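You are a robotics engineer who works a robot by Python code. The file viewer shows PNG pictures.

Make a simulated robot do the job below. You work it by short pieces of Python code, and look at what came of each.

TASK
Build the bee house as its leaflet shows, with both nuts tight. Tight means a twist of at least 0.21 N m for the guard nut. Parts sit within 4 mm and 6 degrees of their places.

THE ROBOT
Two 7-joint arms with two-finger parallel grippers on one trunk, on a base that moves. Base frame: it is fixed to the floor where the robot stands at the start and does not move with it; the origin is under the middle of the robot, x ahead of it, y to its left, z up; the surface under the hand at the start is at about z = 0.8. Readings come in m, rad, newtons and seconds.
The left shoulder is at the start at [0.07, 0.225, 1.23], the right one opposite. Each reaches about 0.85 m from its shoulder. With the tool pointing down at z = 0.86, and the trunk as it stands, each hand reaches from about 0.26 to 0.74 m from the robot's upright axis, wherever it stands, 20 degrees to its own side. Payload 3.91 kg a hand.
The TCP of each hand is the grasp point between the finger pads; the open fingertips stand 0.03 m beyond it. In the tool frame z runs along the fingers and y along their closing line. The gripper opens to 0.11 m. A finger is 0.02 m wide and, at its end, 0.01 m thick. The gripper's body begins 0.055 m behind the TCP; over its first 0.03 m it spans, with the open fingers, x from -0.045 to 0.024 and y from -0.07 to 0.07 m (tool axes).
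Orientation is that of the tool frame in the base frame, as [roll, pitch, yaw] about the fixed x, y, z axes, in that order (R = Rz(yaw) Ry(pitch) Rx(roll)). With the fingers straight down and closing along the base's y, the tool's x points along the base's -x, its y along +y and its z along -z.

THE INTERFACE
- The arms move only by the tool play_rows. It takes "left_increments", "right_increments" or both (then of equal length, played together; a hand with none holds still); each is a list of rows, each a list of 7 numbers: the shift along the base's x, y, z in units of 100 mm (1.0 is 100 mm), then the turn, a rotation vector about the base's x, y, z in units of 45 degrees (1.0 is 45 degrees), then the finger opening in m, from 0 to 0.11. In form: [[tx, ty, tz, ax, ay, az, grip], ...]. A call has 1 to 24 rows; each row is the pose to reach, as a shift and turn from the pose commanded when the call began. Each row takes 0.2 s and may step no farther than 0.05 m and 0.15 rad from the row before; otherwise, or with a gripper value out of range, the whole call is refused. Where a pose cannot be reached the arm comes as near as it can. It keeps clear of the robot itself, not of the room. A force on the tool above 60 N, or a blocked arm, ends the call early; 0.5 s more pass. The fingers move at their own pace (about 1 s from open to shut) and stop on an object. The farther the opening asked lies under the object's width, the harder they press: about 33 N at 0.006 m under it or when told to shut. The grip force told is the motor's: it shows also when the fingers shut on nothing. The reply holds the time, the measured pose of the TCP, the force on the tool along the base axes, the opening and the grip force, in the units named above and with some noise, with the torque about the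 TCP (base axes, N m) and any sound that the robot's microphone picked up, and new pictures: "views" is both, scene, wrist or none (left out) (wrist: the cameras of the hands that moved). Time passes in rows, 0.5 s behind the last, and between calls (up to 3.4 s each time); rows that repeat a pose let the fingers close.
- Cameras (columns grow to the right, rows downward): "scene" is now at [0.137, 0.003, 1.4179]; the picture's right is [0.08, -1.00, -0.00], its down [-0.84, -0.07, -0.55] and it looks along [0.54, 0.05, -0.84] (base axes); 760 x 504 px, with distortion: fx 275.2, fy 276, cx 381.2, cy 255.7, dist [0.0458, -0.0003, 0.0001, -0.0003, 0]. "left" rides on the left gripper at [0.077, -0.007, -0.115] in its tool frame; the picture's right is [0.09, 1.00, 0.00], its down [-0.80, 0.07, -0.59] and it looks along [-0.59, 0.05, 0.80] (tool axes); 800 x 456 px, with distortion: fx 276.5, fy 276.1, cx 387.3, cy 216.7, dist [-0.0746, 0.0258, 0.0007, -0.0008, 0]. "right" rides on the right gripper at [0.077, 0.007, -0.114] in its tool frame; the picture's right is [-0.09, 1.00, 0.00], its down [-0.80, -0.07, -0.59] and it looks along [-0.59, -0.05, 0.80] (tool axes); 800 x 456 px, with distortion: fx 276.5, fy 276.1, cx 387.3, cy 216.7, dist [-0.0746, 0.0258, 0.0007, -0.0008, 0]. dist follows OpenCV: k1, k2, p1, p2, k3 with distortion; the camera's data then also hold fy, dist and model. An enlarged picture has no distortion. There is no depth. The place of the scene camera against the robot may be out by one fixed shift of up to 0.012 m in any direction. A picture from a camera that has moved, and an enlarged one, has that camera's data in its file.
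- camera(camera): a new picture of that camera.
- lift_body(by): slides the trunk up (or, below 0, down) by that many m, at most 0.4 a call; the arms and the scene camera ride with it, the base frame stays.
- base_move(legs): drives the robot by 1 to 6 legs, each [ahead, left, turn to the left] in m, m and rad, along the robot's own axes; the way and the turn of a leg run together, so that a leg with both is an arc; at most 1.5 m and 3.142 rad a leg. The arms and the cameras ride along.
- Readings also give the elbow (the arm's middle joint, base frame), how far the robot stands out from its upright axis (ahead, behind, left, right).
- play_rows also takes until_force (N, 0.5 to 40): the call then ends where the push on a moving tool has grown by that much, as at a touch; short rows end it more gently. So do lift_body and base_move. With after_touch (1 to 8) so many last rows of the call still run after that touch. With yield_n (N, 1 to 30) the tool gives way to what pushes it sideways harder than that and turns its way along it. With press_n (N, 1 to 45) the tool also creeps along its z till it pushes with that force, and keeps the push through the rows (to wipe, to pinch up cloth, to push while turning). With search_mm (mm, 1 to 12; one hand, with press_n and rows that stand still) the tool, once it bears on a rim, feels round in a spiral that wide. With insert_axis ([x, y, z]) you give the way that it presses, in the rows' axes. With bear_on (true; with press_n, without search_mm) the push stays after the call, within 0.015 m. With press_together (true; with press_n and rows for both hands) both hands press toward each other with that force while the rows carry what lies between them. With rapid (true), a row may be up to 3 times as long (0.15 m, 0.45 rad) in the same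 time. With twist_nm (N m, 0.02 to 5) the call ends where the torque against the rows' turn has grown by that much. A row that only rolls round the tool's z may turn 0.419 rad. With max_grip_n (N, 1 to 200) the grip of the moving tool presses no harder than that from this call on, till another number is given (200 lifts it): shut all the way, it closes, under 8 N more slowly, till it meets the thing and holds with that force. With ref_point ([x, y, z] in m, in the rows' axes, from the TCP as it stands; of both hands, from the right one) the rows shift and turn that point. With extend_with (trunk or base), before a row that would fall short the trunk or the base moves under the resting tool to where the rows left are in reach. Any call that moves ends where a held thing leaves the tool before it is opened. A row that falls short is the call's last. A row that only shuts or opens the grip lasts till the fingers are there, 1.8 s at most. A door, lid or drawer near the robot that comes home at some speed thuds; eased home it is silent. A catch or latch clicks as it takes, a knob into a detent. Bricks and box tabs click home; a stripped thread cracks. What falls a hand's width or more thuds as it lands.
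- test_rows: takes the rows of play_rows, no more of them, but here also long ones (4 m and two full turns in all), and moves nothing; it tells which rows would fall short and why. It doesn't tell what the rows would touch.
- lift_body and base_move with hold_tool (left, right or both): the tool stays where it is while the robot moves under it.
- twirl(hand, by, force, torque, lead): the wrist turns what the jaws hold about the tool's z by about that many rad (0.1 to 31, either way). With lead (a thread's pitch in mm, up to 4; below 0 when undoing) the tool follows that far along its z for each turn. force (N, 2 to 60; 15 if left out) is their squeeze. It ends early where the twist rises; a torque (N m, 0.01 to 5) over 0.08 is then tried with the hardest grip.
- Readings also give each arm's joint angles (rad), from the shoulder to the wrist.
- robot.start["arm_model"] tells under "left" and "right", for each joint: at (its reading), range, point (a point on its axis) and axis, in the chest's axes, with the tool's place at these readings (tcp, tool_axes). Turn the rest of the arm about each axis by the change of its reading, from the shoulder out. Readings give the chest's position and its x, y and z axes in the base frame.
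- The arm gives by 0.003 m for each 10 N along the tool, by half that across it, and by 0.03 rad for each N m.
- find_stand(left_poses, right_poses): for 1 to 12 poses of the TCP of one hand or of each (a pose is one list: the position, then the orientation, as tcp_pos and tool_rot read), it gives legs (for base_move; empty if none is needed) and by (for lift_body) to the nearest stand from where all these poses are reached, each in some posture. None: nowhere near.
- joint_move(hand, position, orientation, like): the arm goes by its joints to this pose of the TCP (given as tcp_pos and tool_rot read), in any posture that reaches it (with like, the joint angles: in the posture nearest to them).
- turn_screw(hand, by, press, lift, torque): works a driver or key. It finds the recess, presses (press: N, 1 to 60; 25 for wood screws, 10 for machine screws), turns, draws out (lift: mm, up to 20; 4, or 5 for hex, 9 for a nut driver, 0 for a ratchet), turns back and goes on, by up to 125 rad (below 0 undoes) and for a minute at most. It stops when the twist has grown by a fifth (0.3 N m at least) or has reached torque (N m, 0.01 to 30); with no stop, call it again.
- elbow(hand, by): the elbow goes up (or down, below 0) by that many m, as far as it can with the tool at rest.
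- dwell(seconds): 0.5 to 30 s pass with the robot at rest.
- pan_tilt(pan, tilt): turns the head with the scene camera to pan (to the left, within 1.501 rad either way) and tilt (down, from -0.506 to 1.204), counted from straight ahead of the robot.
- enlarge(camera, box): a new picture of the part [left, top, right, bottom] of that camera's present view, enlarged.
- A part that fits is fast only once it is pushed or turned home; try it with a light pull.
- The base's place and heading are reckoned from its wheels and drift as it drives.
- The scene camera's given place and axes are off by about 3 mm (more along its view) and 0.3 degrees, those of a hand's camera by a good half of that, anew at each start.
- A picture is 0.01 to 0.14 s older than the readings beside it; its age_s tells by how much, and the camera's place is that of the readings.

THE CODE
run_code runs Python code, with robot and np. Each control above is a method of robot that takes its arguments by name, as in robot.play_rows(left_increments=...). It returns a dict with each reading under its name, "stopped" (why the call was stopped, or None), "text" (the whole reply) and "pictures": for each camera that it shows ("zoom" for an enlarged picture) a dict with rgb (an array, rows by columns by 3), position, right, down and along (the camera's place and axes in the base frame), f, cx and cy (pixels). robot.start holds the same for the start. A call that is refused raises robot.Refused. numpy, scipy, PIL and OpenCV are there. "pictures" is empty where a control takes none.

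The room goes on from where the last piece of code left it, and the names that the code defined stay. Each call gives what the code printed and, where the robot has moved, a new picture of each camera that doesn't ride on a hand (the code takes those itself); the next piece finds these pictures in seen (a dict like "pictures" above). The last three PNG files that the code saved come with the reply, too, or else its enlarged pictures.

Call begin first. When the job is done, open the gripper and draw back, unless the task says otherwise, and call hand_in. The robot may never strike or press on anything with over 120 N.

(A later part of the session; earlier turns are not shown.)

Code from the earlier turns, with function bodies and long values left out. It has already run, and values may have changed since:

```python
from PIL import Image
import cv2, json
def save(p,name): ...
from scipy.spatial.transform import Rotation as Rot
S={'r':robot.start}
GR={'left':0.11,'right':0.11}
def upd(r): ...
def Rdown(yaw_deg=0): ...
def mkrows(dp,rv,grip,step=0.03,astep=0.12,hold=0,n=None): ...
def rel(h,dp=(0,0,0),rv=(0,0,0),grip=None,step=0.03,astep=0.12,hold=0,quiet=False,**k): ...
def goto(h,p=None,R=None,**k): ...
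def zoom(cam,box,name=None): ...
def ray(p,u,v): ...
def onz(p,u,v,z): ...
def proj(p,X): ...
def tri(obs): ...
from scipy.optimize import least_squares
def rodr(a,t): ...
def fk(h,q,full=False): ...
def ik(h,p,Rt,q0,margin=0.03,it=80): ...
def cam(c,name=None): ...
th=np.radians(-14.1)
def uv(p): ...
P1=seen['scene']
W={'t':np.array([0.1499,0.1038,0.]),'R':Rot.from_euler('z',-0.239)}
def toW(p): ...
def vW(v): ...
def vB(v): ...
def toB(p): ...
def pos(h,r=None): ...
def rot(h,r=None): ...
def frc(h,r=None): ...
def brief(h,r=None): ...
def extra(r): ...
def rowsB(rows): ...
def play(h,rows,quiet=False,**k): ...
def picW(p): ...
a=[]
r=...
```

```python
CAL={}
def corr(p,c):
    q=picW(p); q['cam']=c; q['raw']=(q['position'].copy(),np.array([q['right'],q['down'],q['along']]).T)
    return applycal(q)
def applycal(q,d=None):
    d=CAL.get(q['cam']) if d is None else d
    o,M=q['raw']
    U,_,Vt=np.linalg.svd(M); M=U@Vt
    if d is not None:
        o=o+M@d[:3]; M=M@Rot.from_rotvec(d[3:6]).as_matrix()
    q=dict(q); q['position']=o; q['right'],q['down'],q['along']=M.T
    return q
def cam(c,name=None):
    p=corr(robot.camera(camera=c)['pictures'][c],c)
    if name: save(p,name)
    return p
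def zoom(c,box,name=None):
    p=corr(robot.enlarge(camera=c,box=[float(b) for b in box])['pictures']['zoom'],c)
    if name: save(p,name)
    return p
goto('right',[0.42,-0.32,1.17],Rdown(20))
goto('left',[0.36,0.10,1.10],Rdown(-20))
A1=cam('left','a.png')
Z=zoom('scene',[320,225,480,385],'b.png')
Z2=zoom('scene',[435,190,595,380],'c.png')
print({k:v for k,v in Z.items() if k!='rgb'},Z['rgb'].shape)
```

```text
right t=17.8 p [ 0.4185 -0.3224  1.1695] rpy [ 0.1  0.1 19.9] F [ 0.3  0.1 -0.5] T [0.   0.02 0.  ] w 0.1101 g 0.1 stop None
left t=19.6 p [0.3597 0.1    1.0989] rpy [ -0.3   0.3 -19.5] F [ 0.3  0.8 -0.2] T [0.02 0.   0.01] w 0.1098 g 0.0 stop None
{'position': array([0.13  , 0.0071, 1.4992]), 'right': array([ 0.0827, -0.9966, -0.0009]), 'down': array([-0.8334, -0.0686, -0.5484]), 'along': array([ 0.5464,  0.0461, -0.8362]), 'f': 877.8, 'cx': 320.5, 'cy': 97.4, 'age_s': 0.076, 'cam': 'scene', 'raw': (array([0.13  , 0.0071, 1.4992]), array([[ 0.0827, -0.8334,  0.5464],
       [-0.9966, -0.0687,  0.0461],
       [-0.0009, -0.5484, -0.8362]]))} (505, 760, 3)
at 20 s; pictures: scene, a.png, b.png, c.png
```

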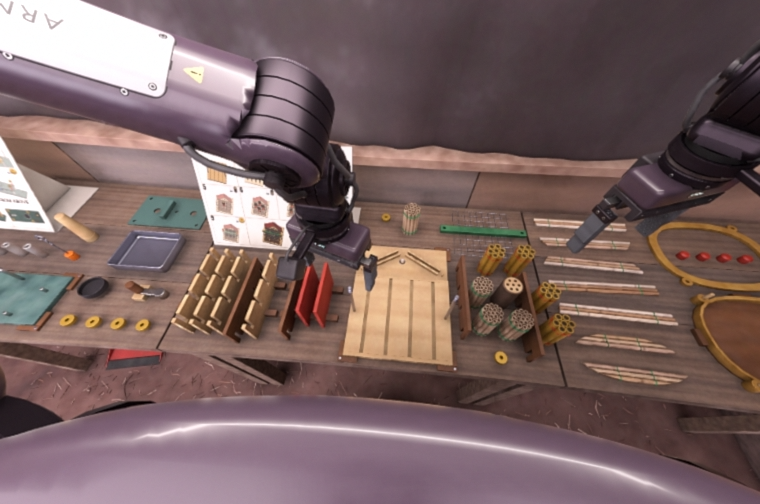

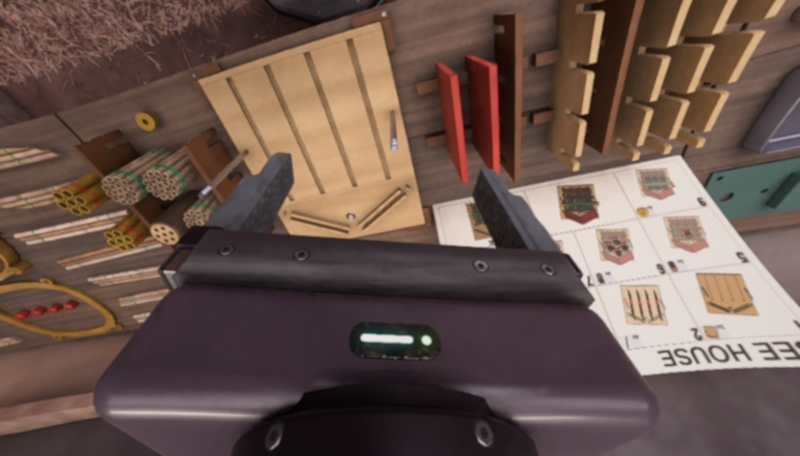

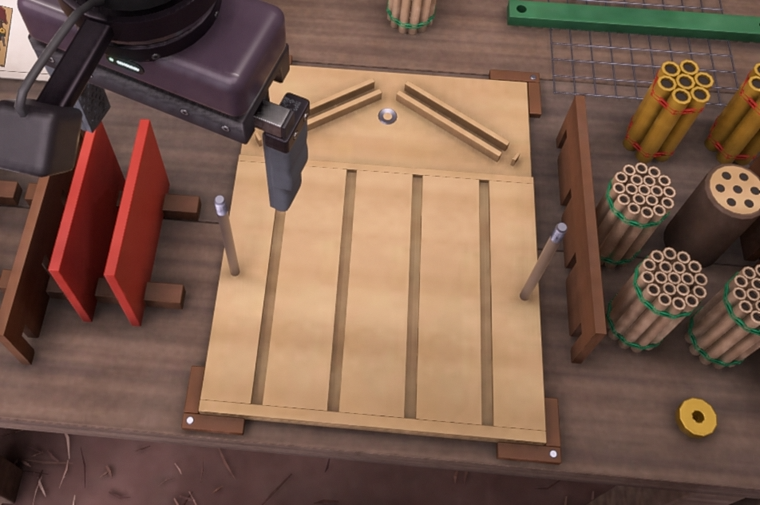

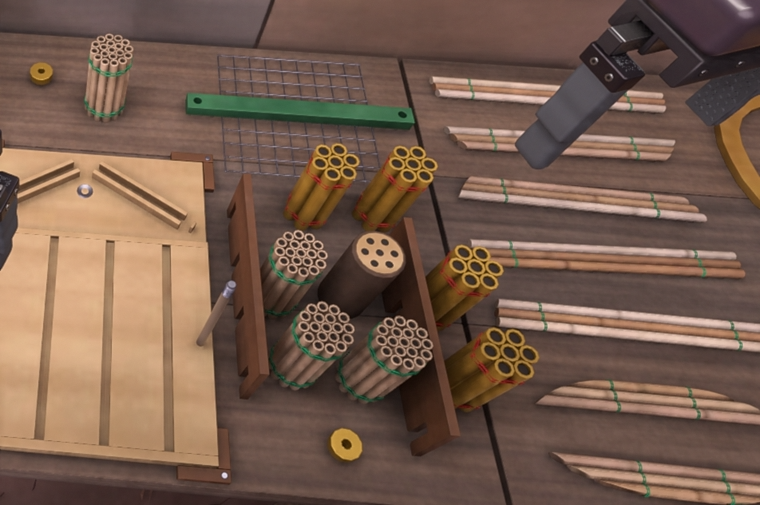

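```python
F0={'FL':onz(Z,189.5,420,0.806),'FR':onz(Z,553,453.5,0.806),'BR':onz(Z,532,78,0.806),'RV':onz(Z,387,115,0.812)}
F0['SL']=tri([(Z,219,199),(A1,394,148)])[0]; F0['SR']=tri([(Z,562,228),(A1,203,194)])[0]
print(F0, tri([(Z,189.5,420),(A1,384,15)]), tri([(Z,387,115),(A1,351,217)]))
def zat(c,X,p=None,w=133,name=None):
    p=p or cam(c); u,v=proj(p,X)[0]; H,Wd=p['rgb'].shape[:2]; hh=w*H/Wd
    if not(2<u<Wd-2 and 2<v<H-2): return None
    l=np.clip(u-w/2,0,Wd-w); t=np.clip(v-hh/2,0,H-hh)
    return zoom(c,[l,t,l+w,t+hh],name)
def crop(p,X,s=60,sc=1):
    u,v=proj(p,X)[0]; u0,v0=int(round(u))-s,int(round(v))-s
    M=np.array([[1,0,-u0],[0,1,-v0]],float)
    return cv2.warpAffine(p['rgb'],M,(2*s,2*s)),(u0,v0)
DATA={'left':[],'right':[]}
def grab(c):
    p=cam(c); d={'full':p}
    for k,X in F0.items():
        u,v=proj(p,X)[0]
        if v<235:
            z=zat(c,X,p)
            if z is not None: d[k]=z
    DATA[c].append(d)
def montage(c,name):
    rows=[]
    for d in DATA[c]:
        rows.append(np.hstack([crop(d[k],F0[k])[0] if k in d else np.zeros((120,120,3),np.uint8) for k in F0]))
    Image.fromarray(np.vstack(rows)).save(name)
grab('left')
for p,yw in [([0.34,0.0,1.05],0),([0.40,0.05,1.05],-50),([0.42,0.08,1.05],-90),([0.50,0.08,1.05],-130),([0.54,0.0,1.05],-180),([0.45,-0.05,1.07],-225),([0.42,-0.08,1.07],-270)]:
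    goto('left',p,Rdown(yw),hold=2); grab('left')
montage('left','a.png')
save(DATA['left'][3]['full'],'b.png'); save(DATA['left'][5]['full'],'c.png')
```

```text
{'FL': array([0.2822, 0.1204, 0.806 ]), 'FR': array([ 0.2807, -0.1538,  0.806 ]), 'BR': array([ 0.6218, -0.1548,  0.806 ]), 'RV': array([ 0.5647, -0.0179,  0.812 ]), 'SL': array([0.3896, 0.0989, 0.9641]), 'SR': array([ 0.3957, -0.1363,  0.944 ])} (array([0.2787, 0.1172, 0.8234]), [0.44, 0.44]) (array([ 0.5569, -0.0179,  0.8183]), [3.24, 3.24])
left t=21.3 p [0.3553 0.0579 1.0802] rpy [  0.    0.2 -12.2] F [-0.5  1.  -0.9] T [-0.02  0.01 -0.02] w 0.1098 g 0.1 stop None
  >> left hand out of reach, approached as far as the arm can: row 2 (row 2: joint 5, 7 at its end (1 is at the shoulder); short by 0.011 m and 0.035 rad)
left t=23.5 p [0.3991 0.0512 1.0484] rpy [ -0.2  -0.1 -49.9] F [-0.6  0.7 -0.5] T [-0.01 -0.01 -0.03] w 0.1098 g 0.0 stop None
left t=25.3 p [0.421  0.0785 1.051 ] rpy [ -0.2   0.2 -90.1] F [-0.4  0.7  0. ] T [-0.04 -0.02  0.  ] w 0.1098 g 0.1 stop None
left t=27.2 p [0.5002 0.0819 1.049 ] rpy [   0.    -0.1 -129.9] F [ 0.5 -0.2  0.5] T [-0.04 -0.02  0.02] w 0.1098 g 0.1 stop None
left t=29.6 p [ 0.54   -0.0006  1.0517] rpy [   0.     0.1 -179.9] F [-0.6  1.1  0.1] T [ 0.02  0.   -0.01] w 0.1098 g 0.1 stop None
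left t=32.3 p [ 0.4489 -0.0515  1.0694] rpy [  0.2  -0.5 135. ] F [ 0.1 -0.2 -0.3] T [ 0.01  0.02 -0.01] w 0.1098 g 0.1 stop None
left t=34.4 p [ 0.4192 -0.0774  1.0693] rpy [ 0.1  0.1 89.9] F [-0.1  0.1 -0.2] T [0.01 0.01 0.01] w 0.1098 g 0.1 stop None
at 34 s; pictures: scene, a.png, b.png, c.png
```

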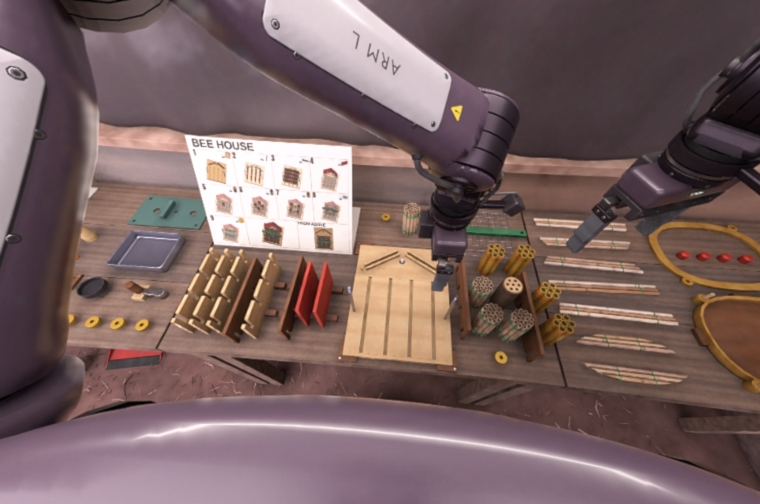

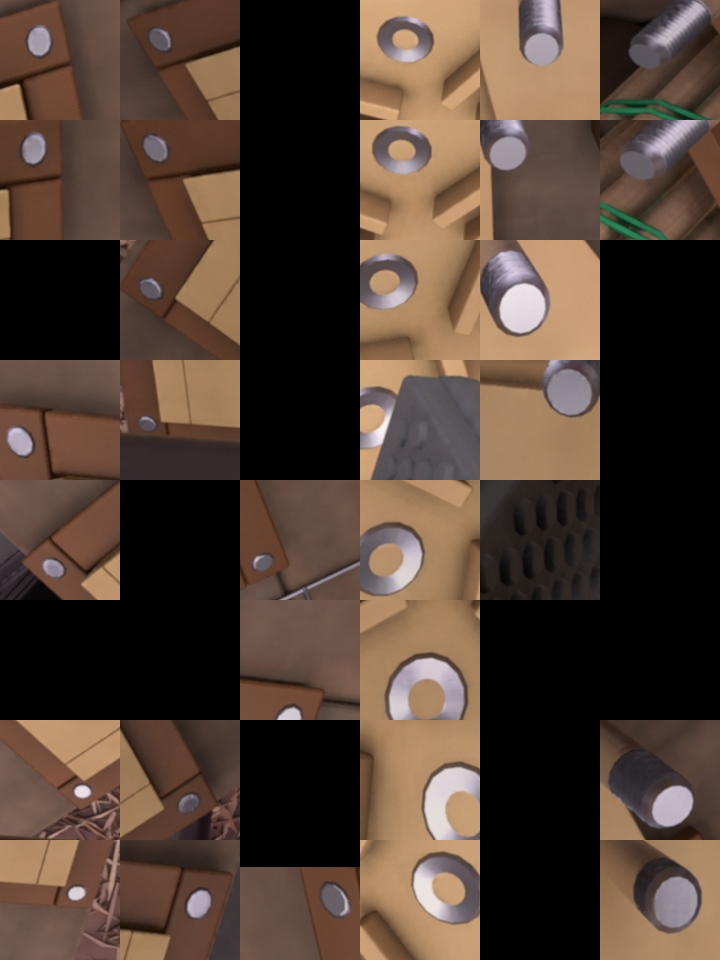

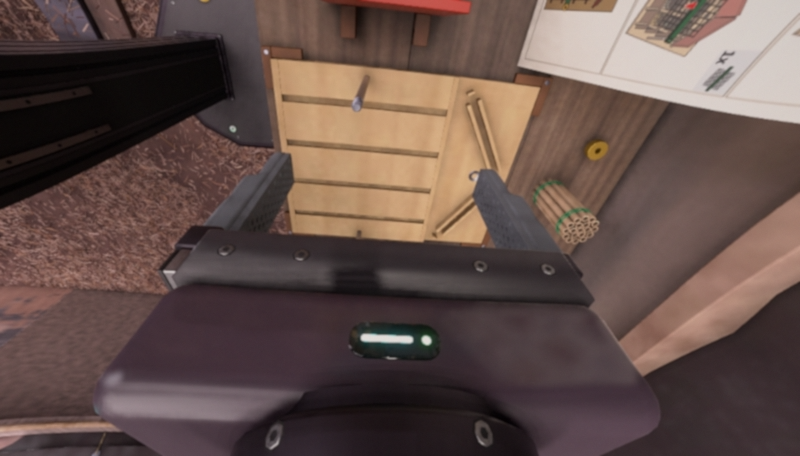

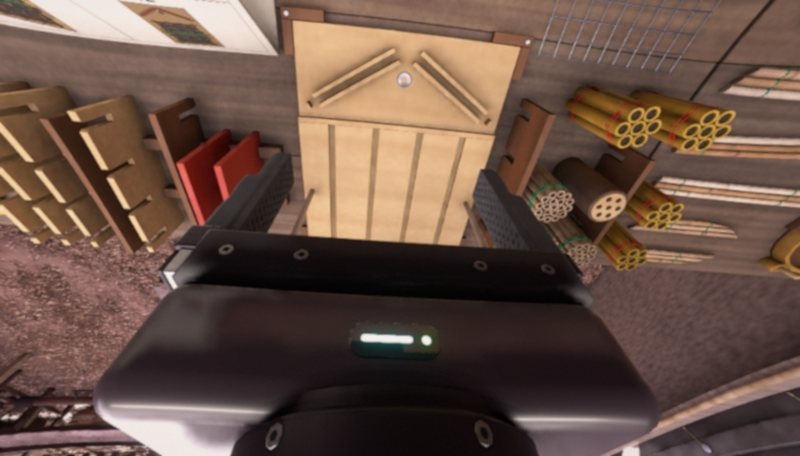

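```python
ML=[dict(FL=(39,41),FR=(40,39),RV=(45,39),SL=(61,50),SR=(45,55)),
dict(FL=(34,28),FR=(35,28),RV=(42,30),SL=(27,34),SR=(37,45)),
dict(FR=(30,48),RV=(25,42),SL=(42,68)),
dict(FL=(20,81),FR=(27,64),RV=(11,57),SL=(91,31)),
dict(FL=(54,88),BR=(22,82),RV=(29,79)),
dict(BR=(49,117),RV=(66,98)),
dict(FL=(82,71),FR=(68,83),RV=(104,93),SR=(74,86)),
dict(FL=(76,53),FR=(78,62),BR=(95,59),RV=(89,48),SR=(76,62))]
OBS=[]
for d,m in zip(DATA['left'],ML):
    for k,(u,v) in m.items():
        _,(u0,v0)=crop(d[k],F0[k]); OBS.append(('left',k,d[k],u+u0,v+v0))
def ba(OBS,cams,verbose=True):
    keys=list(F0)
    def res(x,pr=True):
        out=[]
        for c,k,p,u,v in OBS:
            i=cams.index(c); q=applycal(p,x[6*i:6*i+6]); X=x[6*len(cams)+3*keys.index(k):][:3]
            dist=(X-q['position'])@q['along']
            out+=list((proj(q,X)[0]-[u,v])/q['f']*dist*1000)
        if pr:
            for i in range(len(cams)): out+=list(x[6*i:6*i+3]/0.003*0.3)+list(x[6*i+3:6*i+6]/0.005*0.3)
        return np.array(out)
    x0=np.r_[np.zeros(6*len(cams)),np.concatenate([F0[k] for k in keys])]
    s=least_squares(res,x0,x_scale=0.001)
    e=res(s.x,False).reshape(-1,2)
    print('rms mm',np.sqrt((e**2).mean()))
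    if verbose: print([(o[1],ee.round(1).tolist()) for o,ee in zip(OBS,e)])
    cal={c:s.x[6*i:6*i+6] for i,c in enumerate(cams)}; F={k:s.x[6*len(cams)+3*i:][:3] for i,k in enumerate(keys)}
    print(cal); print(F)
    return cal,F
cal,F1=ba(OBS,['left'])
```

```text
rms mm 0.5745576734885884
[('FL', [-0.7, -0.8]), ('FR', [-0.2, -0.4]), ('RV', [-0.1, -0.3]), ('SL', [-0.2, -0.9]), ('SR', [-0.4, -0.3]), ('FL', [0.2, 0.7]), ('FR', [0.6, 0.7]), ('RV', [0.5, 1.2]), ('SL', [0.8, 0.5]), ('SR', [0.5, 0.8]), ('FR', [-0.8, 0.2]), ('RV', [-0.8, -0.1]), ('SL', [-0.3, 0.2]), ('FL', [0.8, 0.5]), ('FR', [1.0, -0.4]), ('RV', [0.2, 0.5]), ('SL', [0.4, 0.3]), ('FL', [-0.5, -0.5]), ('BR', [0.2, 0.5]), ('RV', [-1.1, 0.1]), ('BR', [-0.7, -0.3]), ('RV', [-0.5, -0.5]), ('FL', [-0.7, 0.2]), ('FR', [-0.4, 0.0]), ('RV', [-0.6, -0.3]), ('SR', [-0.7, 0.1]), ('FL', [1.0, -0.2]), ('FR', [1.1, -0.1]), ('BR', [0.1, -0.3]), ('RV', [0.6, -0.7]), ('SR', [0.8, -0.6])]
{'left': array([ 0.0027, -0.0034, -0.0031,  0.002 , -0.0041,  0.0094])}
{'FL': array([0.2725, 0.1212, 0.7949]), 'FR': array([ 0.2677, -0.158 ,  0.7945]), 'BR': array([ 0.6163, -0.1634,  0.7965]), 'RV': array([ 0.5609, -0.0232,  0.795 ]), 'SL': array([0.3936, 0.1006, 0.9371]), 'SR': array([ 0.3892, -0.1413,  0.9374])}
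at 34 s; pictures: none, as the robot has not moved
```

```python
F0.update(F1)
rel('left',np.array([0.42,0.05,1.09])-pos('left'),[0,0,np.radians(120)])
goto('left',[0.38,0.33,1.12],Rdown(-40))
for p,yw in [([0.36,-0.12,1.08],25),([0.38,-0.08,1.05],55),([0.42,-0.10,1.05],90),([0.50,-0.10,1.05],130),([0.56,-0.02,1.05],180),([0.48,0.03,1.06],225),([0.42,0.05,1.06],270)]:
    goto('right',p,Rdown(yw),hold=3); grab('right')
montage('right','a.png')
save(DATA['right'][2]['full'],'b.png'); save(DATA['right'][6]['full'],'c.png')
```

```text
left t=38.4 p [0.4211 0.0492 1.0895] rpy [  -0.    -0.2 -150.1] F [ 0.2 -0.5 -0.2] T [ 0.01 -0.01  0.01] w 0.1098 g 0.0 stop None
left t=42.6 p [0.3802 0.3301 1.1212] rpy [  0.1   0.5 -40. ] F [-0.6  0.6  0.1] T [-0.    0.01  0.  ] w 0.1098 g 0.0 stop None
right t=45.7 p [ 0.3603 -0.1197  1.0807] rpy [ 0.1 -0.  25.2] F [-0.5 -1.8  0. ] T [ 0.01 -0.03  0.01] w 0.1101 g 0.1 stop None
right t=47.4 p [ 0.381  -0.0821  1.0501] rpy [ 0.1 -0.2 54.8] F [-0.9  0.3 -0.2] T [-0.   -0.02  0.  ] w 0.1101 g 0.0 stop None
right t=49.3 p [ 0.4223 -0.0985  1.0494] rpy [ 0.2  0.  89.9] F [-0.3 -0.4  0.6] T [0.   0.02 0.01] w 0.1101 g 0.0 stop None
right t=51.4 p [ 0.499  -0.0993  1.0511] rpy [ -0.4   0.1 130.4] F [-0.2  0.1 -0.2] T [-0.04  0.02 -0.01] w 0.1101 g 0.1 stop None
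right t=53.8 p [ 0.5586 -0.0211  1.0503] rpy [  0.1  -0.4 179.9] F [-0.1  0.1  0.7] T [0.   0.   0.01] w 0.1101 g 0.0 stop None
right t=55.8 p [0.4802 0.0298 1.0602] rpy [  -0.1    0.3 -135. ] F [-0.6 -0.1  0.3] T [-0.01 -0.01  0.  ] w 0.1101 g 0.0 stop None
right t=57.9 p [0.419  0.0507 1.0591] rpy [  0.   -0.3 -90. ] F [-0.6  0.7  0. ] T [-0.04 -0.01 -0.02] w 0.1101 g 0.1 stop None
at 58 s; pictures: scene, a.png, b.png, c.png
```

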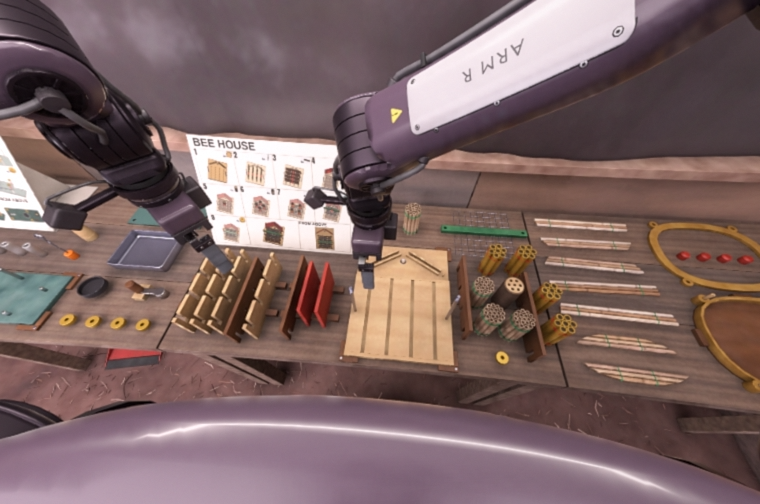

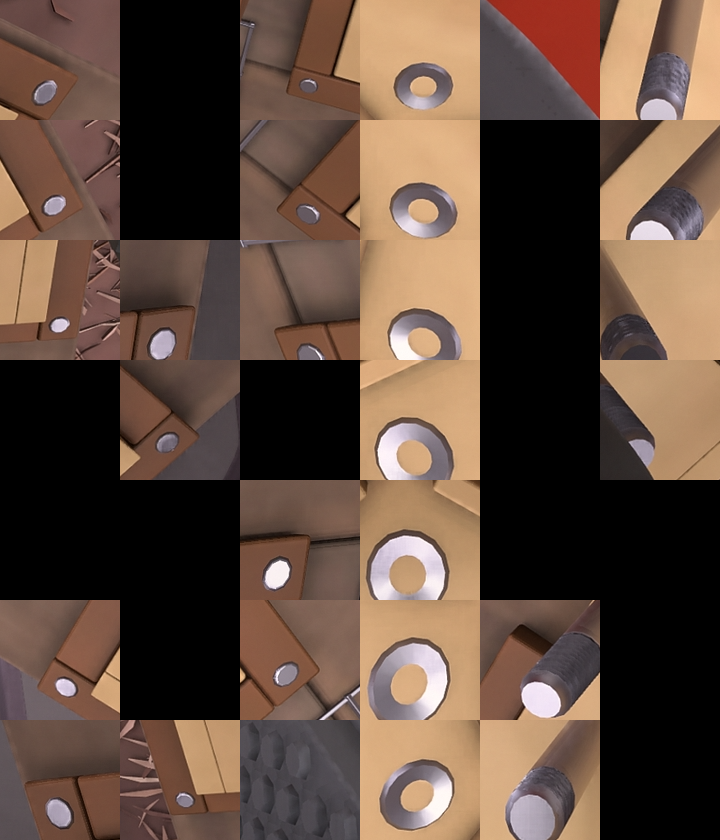

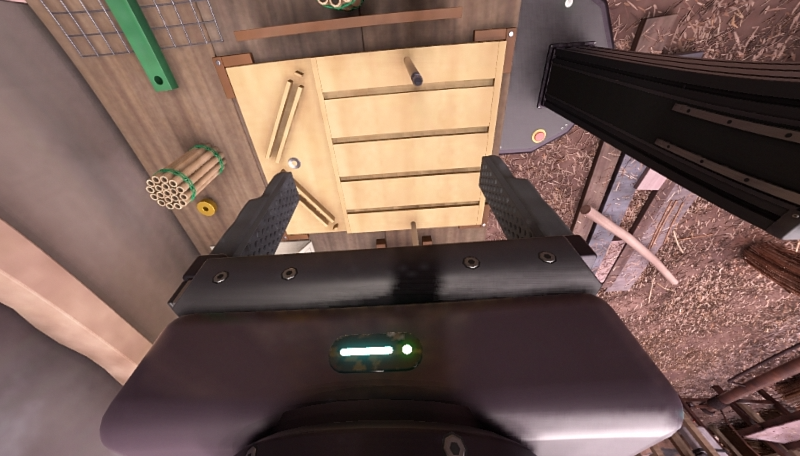

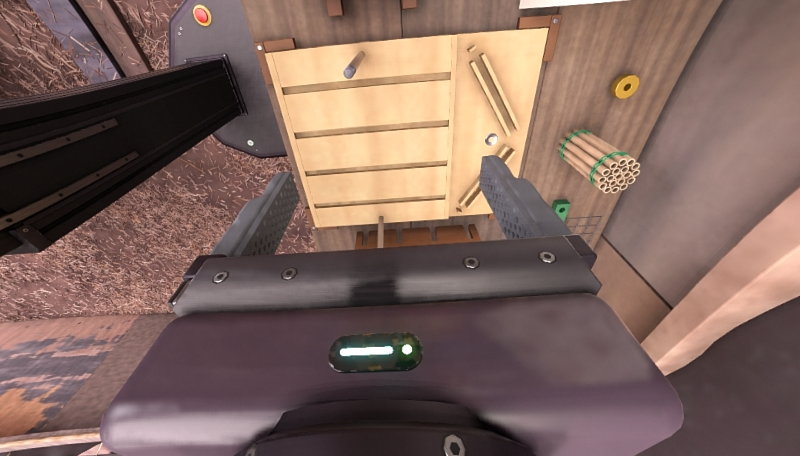

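```python
MR=[dict(FL=(45,91),BR=(69,86),RV=(63,86),SR=(56,111)),
dict(FL=(55,85),BR=(68,93),RV=(63,91),SR=(48,115)),
dict(FL=(59,85),FR=(42,104),BR=(70,114),RV=(64,102)),
dict(FR=(48,82),RV=(54,97),SR=(41,93)),
dict(BR=(37,94),RV=(48,94)),
dict(FL=(66,87),BR=(46,74),RV=(49,84),SL=(60,98)),
dict(FL=(58,92),FR=(64,80),RV=(57,77),SL=(52,96))]
OBR=[]
for d,m in zip(DATA['right'],MR):
    for k,(u,v) in m.items():
        _,(u0,v0)=crop(d[k],F0[k]); OBR.append(('right',k,d[k],u+u0,v+v0))
calR,FR_=ba(OBR,['right'])
calB,FB_=ba(OBS+OBR,['left','right'],False)
rel('right',np.array([0.44,-0.08,1.08])-pos('right'),[0,0,np.radians(-150)])
goto('right',[0.40,-0.30,1.12],Rdown(40))
zoom('right',[250,120,550,290],'a.png'); zoom('left',[230,120,530,290],'b.png')
```

```text
rms mm 0.5034848139761229
[('FL', [1.0, -0.6]), ('BR', [-0.3, 0.2]), ('RV', [0.5, 0.3]), ('SR', [-0.0, -0.1]), ('FL', [-0.3, 0.2]), ('BR', [0.9, 0.6]), ('RV', [0.7, 0.3]), ('SR', [0.3, 0.5]), ('FL', [-0.6, -0.6]), ('FR', [-0.0, -0.5]), ('BR', [-0.2, -0.7]), ('RV', [-0.6, -1.2]), ('FR', [-0.4, 0.4]), ('RV', [0.1, 0.3]), ('SR', [0.4, -0.4]), ('BR', [-0.3, -0.3]), ('RV', [-0.3, -0.3]), ('FL', [-1.3, 0.0]), ('BR', [-0.1, 0.5]), ('RV', [-0.1, 0.2]), ('SL', [-0.2, -0.4]), ('FL', [1.0, 0.8]), ('FR', [-0.0, 0.1]), ('RV', [-0.1, 0.4]), ('SL', [-0.1, 0.4])]
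{'right': array([-0.0004, -0.0036, -0.0012,  0.0075,  0.0022, -0.0004])}
{'FL': array([0.2719, 0.121 , 0.7942]), 'FR': array([ 0.2694, -0.1577,  0.7934]), 'BR': array([ 0.6177, -0.1603,  0.7949]), 'RV': array([ 0.5612, -0.0206,  0.7948]), 'SL': array([0.392 , 0.1013, 0.9349]), 'SR': array([ 0.3917, -0.1412,  0.9378])}
rms mm 0.6711080092390524
{'left': array([ 0.0018, -0.0031, -0.0019, -0.    , -0.001 ,  0.0029]), 'right': array([ 0.001 , -0.0017, -0.0012,  0.0075, -0.0007,  0.0006])}
{'FL': array([0.2737, 0.1193, 0.7993]), 'FR': array([ 0.271 , -0.1566,  0.7991]), 'BR': array([ 0.6157, -0.1597,  0.7997]), 'RV': array([ 0.5598, -0.0214,  0.7995]), 'SL': array([0.3934, 0.0998, 0.9394]), 'SR': array([ 0.3912, -0.1399,  0.9402])}
right t=62.7 p [ 0.4409 -0.0813  1.0797] rpy [  0.2  -0.2 119.6] F [-0.1 -1.  -0.3] T [-0.02 -0.    0.01] w 0.1101 g 0.1 stop None
right t=65.6 p [ 0.3999 -0.3003  1.1203] rpy [-0.1  0.1 40.4] F [0.6 0.6 0.5] T [-0.01  0.02  0.02] w 0.1101 g 0.0 stop None
at 66 s; pictures: scene, a.png, b.png
```

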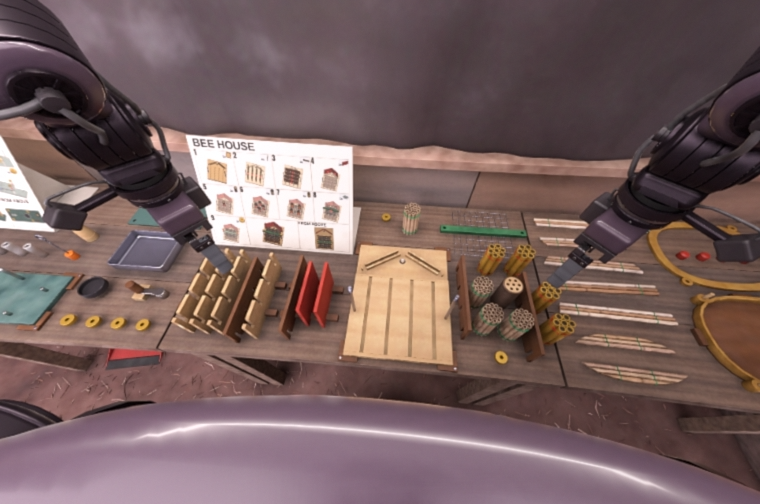

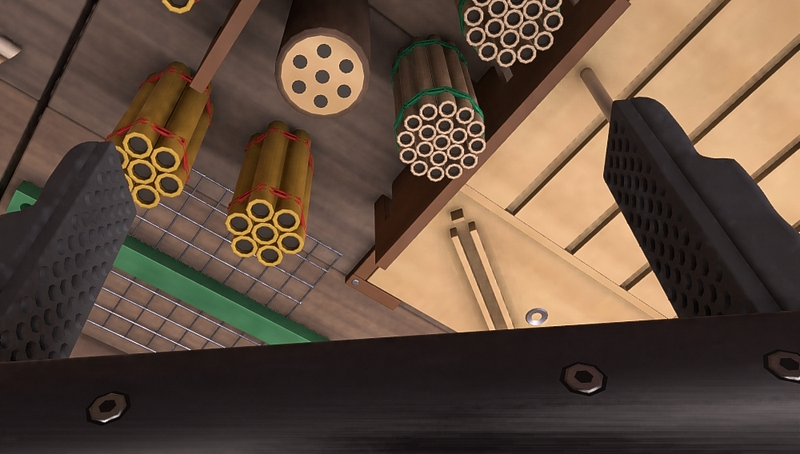

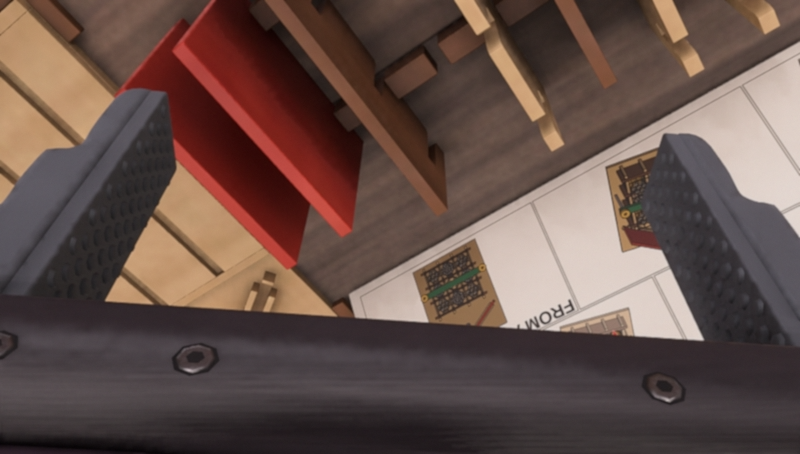

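```python
acc={'left':[],'right':[]}
for i in range(8):
    r=upd(robot.dwell(seconds=0.5))
    for h in acc:
        o,M=cam(h)['raw']; R=rot(h).as_matrix()
        acc[h].append(np.r_[R.T@(o-pos(h)),Rot.from_matrix(R.T@M).as_rotvec()])
MNT={}
for h in acc:
    a=np.array(acc[h]); print(h,a.mean(0),a.std(0)); MNT[h]=a.mean(0)
def toolpose(p):
    o,M=p['raw']; m=MNT[p['cam']]; R=Rot.from_matrix(M)*Rot.from_rotvec(m[3:]).inv()
    return o-R.apply(m[:3]),R
def draw(p,pts=(),lines=(),col=(0,255,0),img=None,rad=3):
    img=np.ascontiguousarray(p['rgb'].copy()) if img is None else img
    for X in pts:
        u,v=proj(p,X)[0]
        if abs(u)<5000 and abs(v)<5000: cv2.circle(img,(int(u*16),int(v*16)),rad*16,col,1,cv2.LINE_AA,4)
    for a,b in lines:
        q=proj(p,np.linspace(a,b,8))
        if np.abs(q).max()<20000: cv2.polylines(img,[(q*16).astype(np.int32)],False,col,1,cv2.LINE_AA,4)
    return img
def sv(img,name): Image.fromarray(img).save(name)
for h,nm,bx in (('left','a.png',[240,130,540,250]),('right','b.png',[240,130,540,250])):
    ims=[]
    for s in (-1,1):
        p=cam(h); t,R=toolpose(p)
        pts=[t+R.apply([x,s*0.055,z]) for x in (-0.01,0.01) for z in (0.03,0.0)]
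        z=zat(h,t+R.apply([0,s*0.055,0.02]),p)
        im=draw(z,pts); im=draw(applycal(z,calB[h]),pts,col=(255,0,0),img=im)
        ims.append(im[:,200:600])
    sv(np.hstack(ims),nm)
```

```text
left [ 0.0774 -0.0063 -0.1155 -0.5104 -0.4736  1.4258] [0.0003 0.0001 0.0002 0.0011 0.0001 0.0002]
right [ 0.0788  0.0066 -0.1135 -0.4813 -0.5278  1.598 ] [0.     0.     0.     0.0001 0.0001 0.0001]
at 70 s; pictures: scene, a.png, b.png
```

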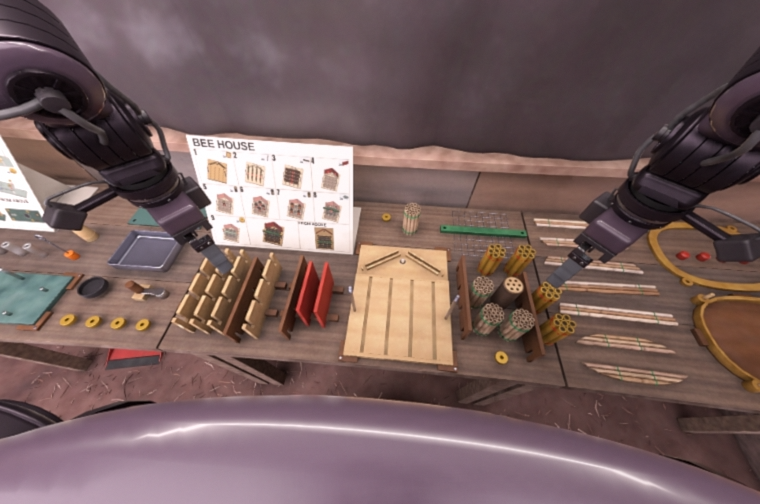

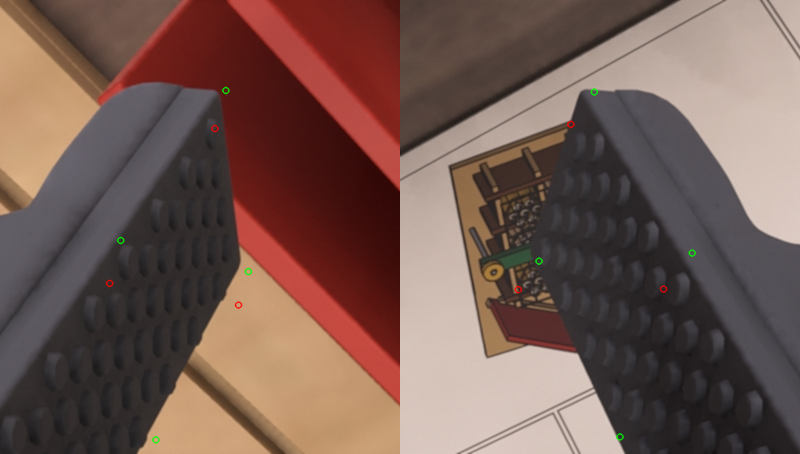

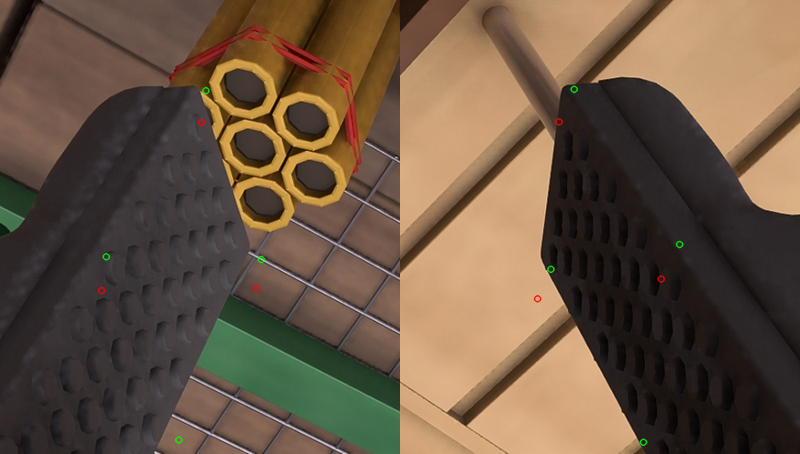

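```python
FING=[]
for h,obs in (('left',{-1:(228.5,176.5),1:(159,167.5)}),('right',{-1:(224,169),1:(152,172.5)})):
    for s in (-1,1):
        p=cam(h); t,R=toolpose(p)
        z=zat(h,t+R.apply([0,s*0.055,0.02]),p)
        FING.append((h,z,t+R.apply([0,s*0.055,0.0297]),obs[s][0]+200,obs[s][1]))
def ba2(OBS,cams,wf=2.0,verbose=True):
    keys=list(F0)
    def res(x,pr=True):
        out=[]
        for c,k,p,u,v in OBS:
            i=cams.index(c); q=applycal(p,x[6*i:6*i+6]); X=x[6*len(cams)+3*keys.index(k):][:3]
            out+=list((proj(q,X)[0]-[u,v])/q['f']*((X-q['position'])@q['along'])*1000)
        for c,p,X,u,v in FING:
            if c in cams:
                i=cams.index(c); q=applycal(p,x[6*i:6*i+6])
                out+=list(wf*(proj(q,X)[0]-[u,v])/q['f']*((X-q['position'])@q['along'])*1000)
        if pr:
            for i in range(len(cams)): out+=list(x[6*i:6*i+3]/0.0015*0.8)+list(x[6*i+3:6*i+6]/0.003*0.8)
        return np.array(out)
    x0=np.r_[np.zeros(6*len(cams)),np.concatenate([F0[k] for k in keys])]
    s=least_squares(res,x0,x_scale=0.001)
    e=res(s.x,False).reshape(-1,2)
    print('rms mm',np.sqrt((e[:len(OBS)]**2).mean()),'fing',(e[len(OBS):]/wf).round(2).tolist())
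    if verbose: print([(o[1],ee.round(1).tolist()) for o,ee in zip(OBS,e)])
    cal={c:s.x[6*i:6*i+6] for i,c in enumerate(cams)}; F={k:s.x[6*len(cams)+3*i:][:3] for i,k in enumerate(keys)}
    print(cal); print(F)
    return cal,F
cB,FB=ba2(OBS+OBR,['left','right'])
cL,FL_=ba2(OBS,['left'],verbose=False); cR,FR_=ba2(OBR,['right'],verbose=False)
for h in DATA:
    for d in DATA[h]:
        t,R=toolpose(d['full']); print(h,t,(R*Rdown(0).inv()).as_euler('xyz',degrees=True).round(2))
```

```text
rms mm 0.7956527906355658 fing [[0.46, 0.36], [-0.62, 0.48], [0.37, 0.35], [-0.28, 0.44]]
[('FL', [-1.6, -0.9]), ('FR', [-0.7, -0.7]), ('RV', [-1.0, -0.7]), ('SL', [-1.6, -1.2]), ('SR', [-1.3, -0.2]), ('FL', [0.2, 0.6]), ('FR', [0.8, 0.5]), ('RV', [0.4, 1.2]), ('SL', [0.5, 0.4]), ('SR', [0.2, 1.2]), ('FR', [-0.5, -0.5]), ('RV', [0.4, -0.3]), ('SL', [0.6, -0.5]), ('FL', [1.6, 0.0]), ('FR', [1.6, -0.1]), ('RV', [1.5, 0.5]), ('SL', [1.1, 0.4]), ('FL', [-0.6, -0.1]), ('BR', [0.6, 0.5]), ('RV', [-0.9, 0.5]), ('BR', [-1.0, -0.1]), ('RV', [-0.7, 0.1]), ('FL', [-1.0, -0.2]), ('FR', [-0.4, -0.5]), ('RV', [-0.9, -1.4]), ('SR', [-0.5, -1.5]), ('FL', [1.0, 0.4]), ('FR', [1.1, 0.6]), ('BR', [0.6, -0.2]), ('RV', [0.7, -0.3]), ('SR', [0.4, -0.7]), ('FL', [1.8, -0.6]), ('BR', [0.9, 0.1]), ('RV', [1.6, -0.1]), ('SR', [1.9, -0.7]), ('FL', [-0.6, -0.2]), ('BR', [-0.0, 0.2]), ('RV', [0.0, -0.3]), ('SR', [0.3, 0.1]), ('FL', [-0.8, -0.7]), ('FR', [-0.5, -1.1]), ('BR', [-1.1, -1.3]), ('RV', [-1.1, -1.9]), ('FR', [-0.2, 1.0]), ('RV', [0.2, 0.4]), ('SR', [-0.4, 0.2]), ('BR', [-0.4, 0.5]), ('RV', [-0.2, 0.8]), ('FL', [-1.3, -0.1]), ('BR', [0.2, -0.2]), ('RV', [-0.4, -0.2]), ('SL', [-0.9, -0.4]), ('FL', [1.0, 0.9]), ('FR', [-0.0, 0.5]), ('RV', [-0.4, 0.2]), ('SL', [0.0, 0.5])]
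{'left': array([ 0.0007,  0.0016, -0.0015,  0.0039,  0.0006,  0.0027]), 'right': array([ 0.0009,  0.0024, -0.0009,  0.0095,  0.0003, -0.0001])}
{'FL': array([0.2759, 0.1172, 0.8069]), 'FR': array([ 0.2735, -0.1543,  0.8068]), 'BR': array([ 0.6131, -0.1573,  0.8071]), 'RV': array([ 0.5577, -0.0211,  0.8069]), 'SL': array([0.3938, 0.0977, 0.9464]), 'SR': array([ 0.3921, -0.1375,  0.9462])}
rms mm 0.7729054544042768 fing [[0.3, 0.37], [-0.47, 0.35]]
{'left': array([ 0.0007,  0.0018, -0.001 ,  0.0052,  0.0001,  0.0042])}
{'FL': array([0.2759, 0.1175, 0.8059]), 'FR': array([ 0.2732, -0.1542,  0.8063]), 'BR': array([ 0.613 , -0.1577,  0.8067]), 'RV': array([ 0.5575, -0.0213,  0.8061]), 'SL': array([0.3936, 0.0979, 0.9476]), 'SR': array([ 0.3915, -0.1367,  0.946 ])}
rms mm 0.7232212953610035 fing [[0.49, 0.32], [-0.21, 0.42]]
{'right': array([ 0.0007,  0.0023, -0.001 ,  0.0088,  0.0006, -0.    ])}
{'FL': array([0.2762, 0.117 , 0.8075]), 'FR': array([ 0.2734, -0.1541,  0.8066]), 'BR': array([ 0.6129, -0.1571,  0.8075]), 'RV': array([ 0.5579, -0.0211,  0.8076]), 'SL': array([0.3933, 0.0975, 0.9448]), 'SR': array([ 0.3927, -0.1382,  0.9473])}
left [0.3607 0.1002 1.1009] [  0.09   0.18 -19.67]
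left [0.3535 0.0574 1.0794] [  0.48   0.23 -12.26]
left [0.3982 0.0505 1.0491] [  0.24  -0.06 -49.96]
left [0.4176 0.0795 1.0509] [  0.06   0.14 -90.09]
left [0.4985 0.0816 1.0499] [   0.27   -0.07 -129.9 ]
left [ 0.5385 -0.0013  1.0524] [   0.34    0.06 -179.96]
left [ 0.446  -0.0501  1.0691] [  0.49  -0.41 134.96]
left [ 0.4194 -0.0778  1.07  ] [ 0.32  0.07 89.89]
right [ 0.3624 -0.1206  1.0817] [ 0.2  -0.13 25.31]
right [ 0.3803 -0.0798  1.0523] [ 0.1  -0.05 54.81]
right [ 0.4186 -0.0963  1.0524] [ 0.21  0.03 90.08]
right [ 0.4964 -0.0985  1.0513] [ -0.2    0.15 130.43]
right [ 0.5567 -0.0217  1.0505] [   0.14   -0.32 -179.97]
right [0.4782 0.0285 1.0599] [  -0.05    0.29 -134.87]
right [0.4188 0.0508 1.0604] [  0.01  -0.3  -90.06]
at 70 s; pictures: 181_zoom.png, 183_zoom.png, 185_zoom.png
```

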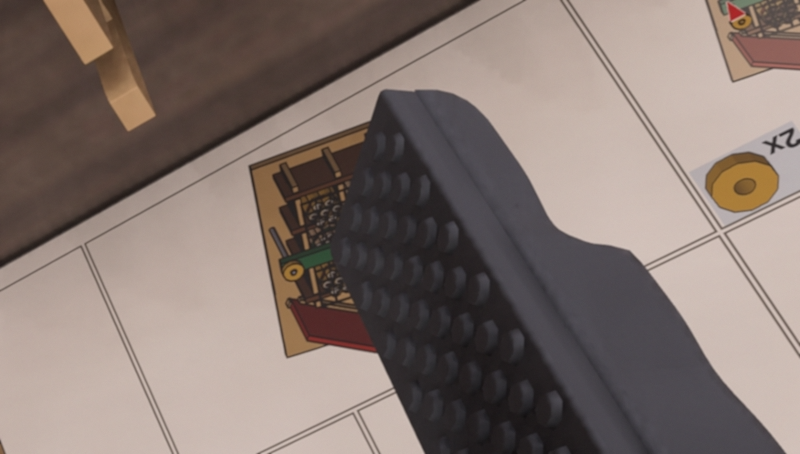

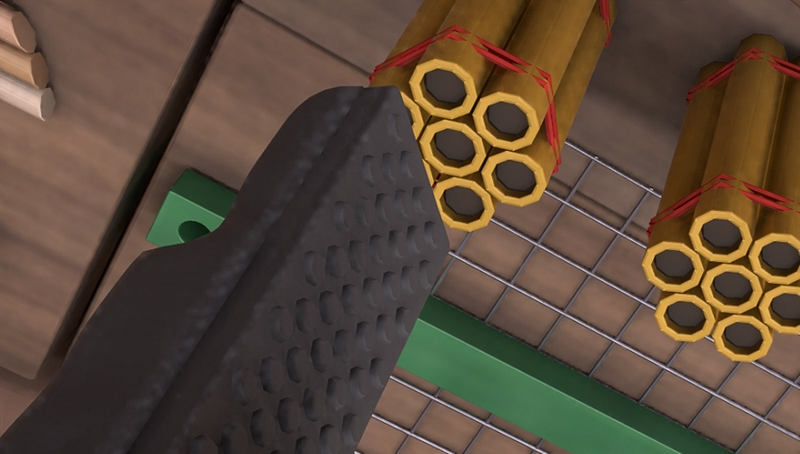

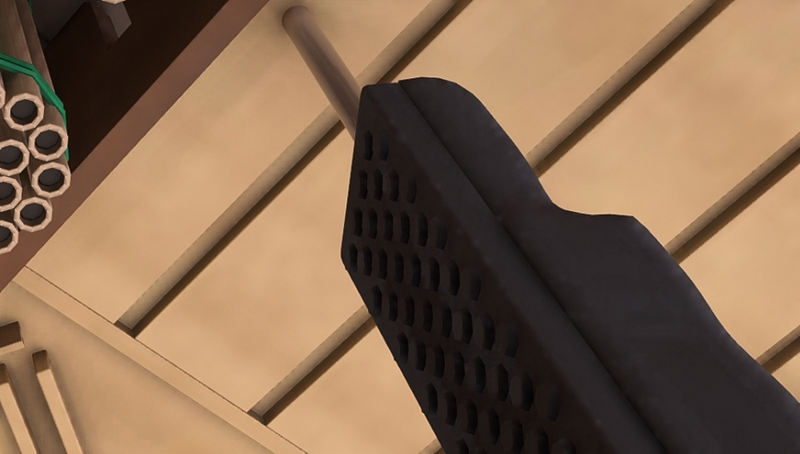

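```python
CAL.update(cB)
def reframe(o,ang):
    # new frame: origin o (in present W), turned by ang
    W['t']=toB([o[0],o[1],0]); W['R']=W['R']*Rot.from_euler('z',ang)
Ro=Rot.from_euler('z',np.radians(-0.5)); oo=np.array([0.3930,-0.0199,0])
FP={k:Ro.inv().apply(v-oo) for k,v in FB.items()}; print(FP)
reframe(oo,np.radians(-0.5))
def ortho(p,z,x0,x1,y0,y1,res=0.0004,grid=0.02):
    xs=np.arange(x1,x0,-res); ys=np.arange(y1,y0,-res)
    X,Y=np.meshgrid(xs,ys,indexing='ij'); q=proj(p,np.stack([X.ravel(),Y.ravel(),np.full(X.size,z)],1)).astype(np.float32)
    im=cv2.remap(p['rgb'],q[:,0].reshape(X.shape),q[:,1].reshape(X.shape),cv2.INTER_CUBIC)
    if grid:
        for x in np.arange(np.ceil(x0/grid),np.floor(x1/grid)+1)*grid:
            r=int(round((x1-x)/res)); cv2.putText(im,'%d'%round(x*1000),(0,r+4),0,0.4,(0,255,255),1)
            for y in np.arange(np.ceil(y0/grid),np.floor(y1/grid)+1)*grid:
                c=int(round((y1-y)/res)); cv2.drawMarker(im,(c,r),(0,255,255),cv2.MARKER_CROSS,5,1)
        for y in np.arange(np.ceil(y0/grid),np.floor(y1/grid)+1)*grid:
            c=int(round((y1-y)/res)); cv2.putText(im,'%d'%round(y*1000),(c-12,12),0,0.4,(0,255,255),1)
    return im
goto('right',[0.0,-0.08,1.06],Rdown(90),hold=3)
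B1=zoom('right',[240,0,560,182],'a.png')
goto('right',[-0.06,-0.03,1.06],Rdown(35),hold=3)
B2=zoom('right',[230,0,590,205],'b.png')
sv(ortho(B1,0.812,-0.13,0.23,-0.14,0.14),'c.png')
```

```text
{'FL': array([-0.1183,  0.1361,  0.8069]), 'FR': array([-0.1183, -0.1354,  0.8068]), 'BR': array([ 0.2213, -0.1355,  0.8071]), 'RV': array([0.1647, 0.0003, 0.8069]), 'SL': array([-0.0002,  0.1177,  0.9464]), 'SR': array([ 0.0002, -0.1176,  0.9462])}
right t=71.9 p [-0.0003 -0.0797  1.0584] rpy [ 0.1  0.4 89.8] F [0.  0.  0.2] T [-0.04  0.04 -0.02] w 0.1101 g 0.1 stop None
right t=74.2 p [-0.0594 -0.0307  1.0618] rpy [-0.2  0.1 34.9] F [-0.5  0.3 -0.2] T [ 0.02  0.   -0.03] w 0.1101 g 0.0 stop None
at 74 s; pictures: scene, a.png, b.png, c.png
```

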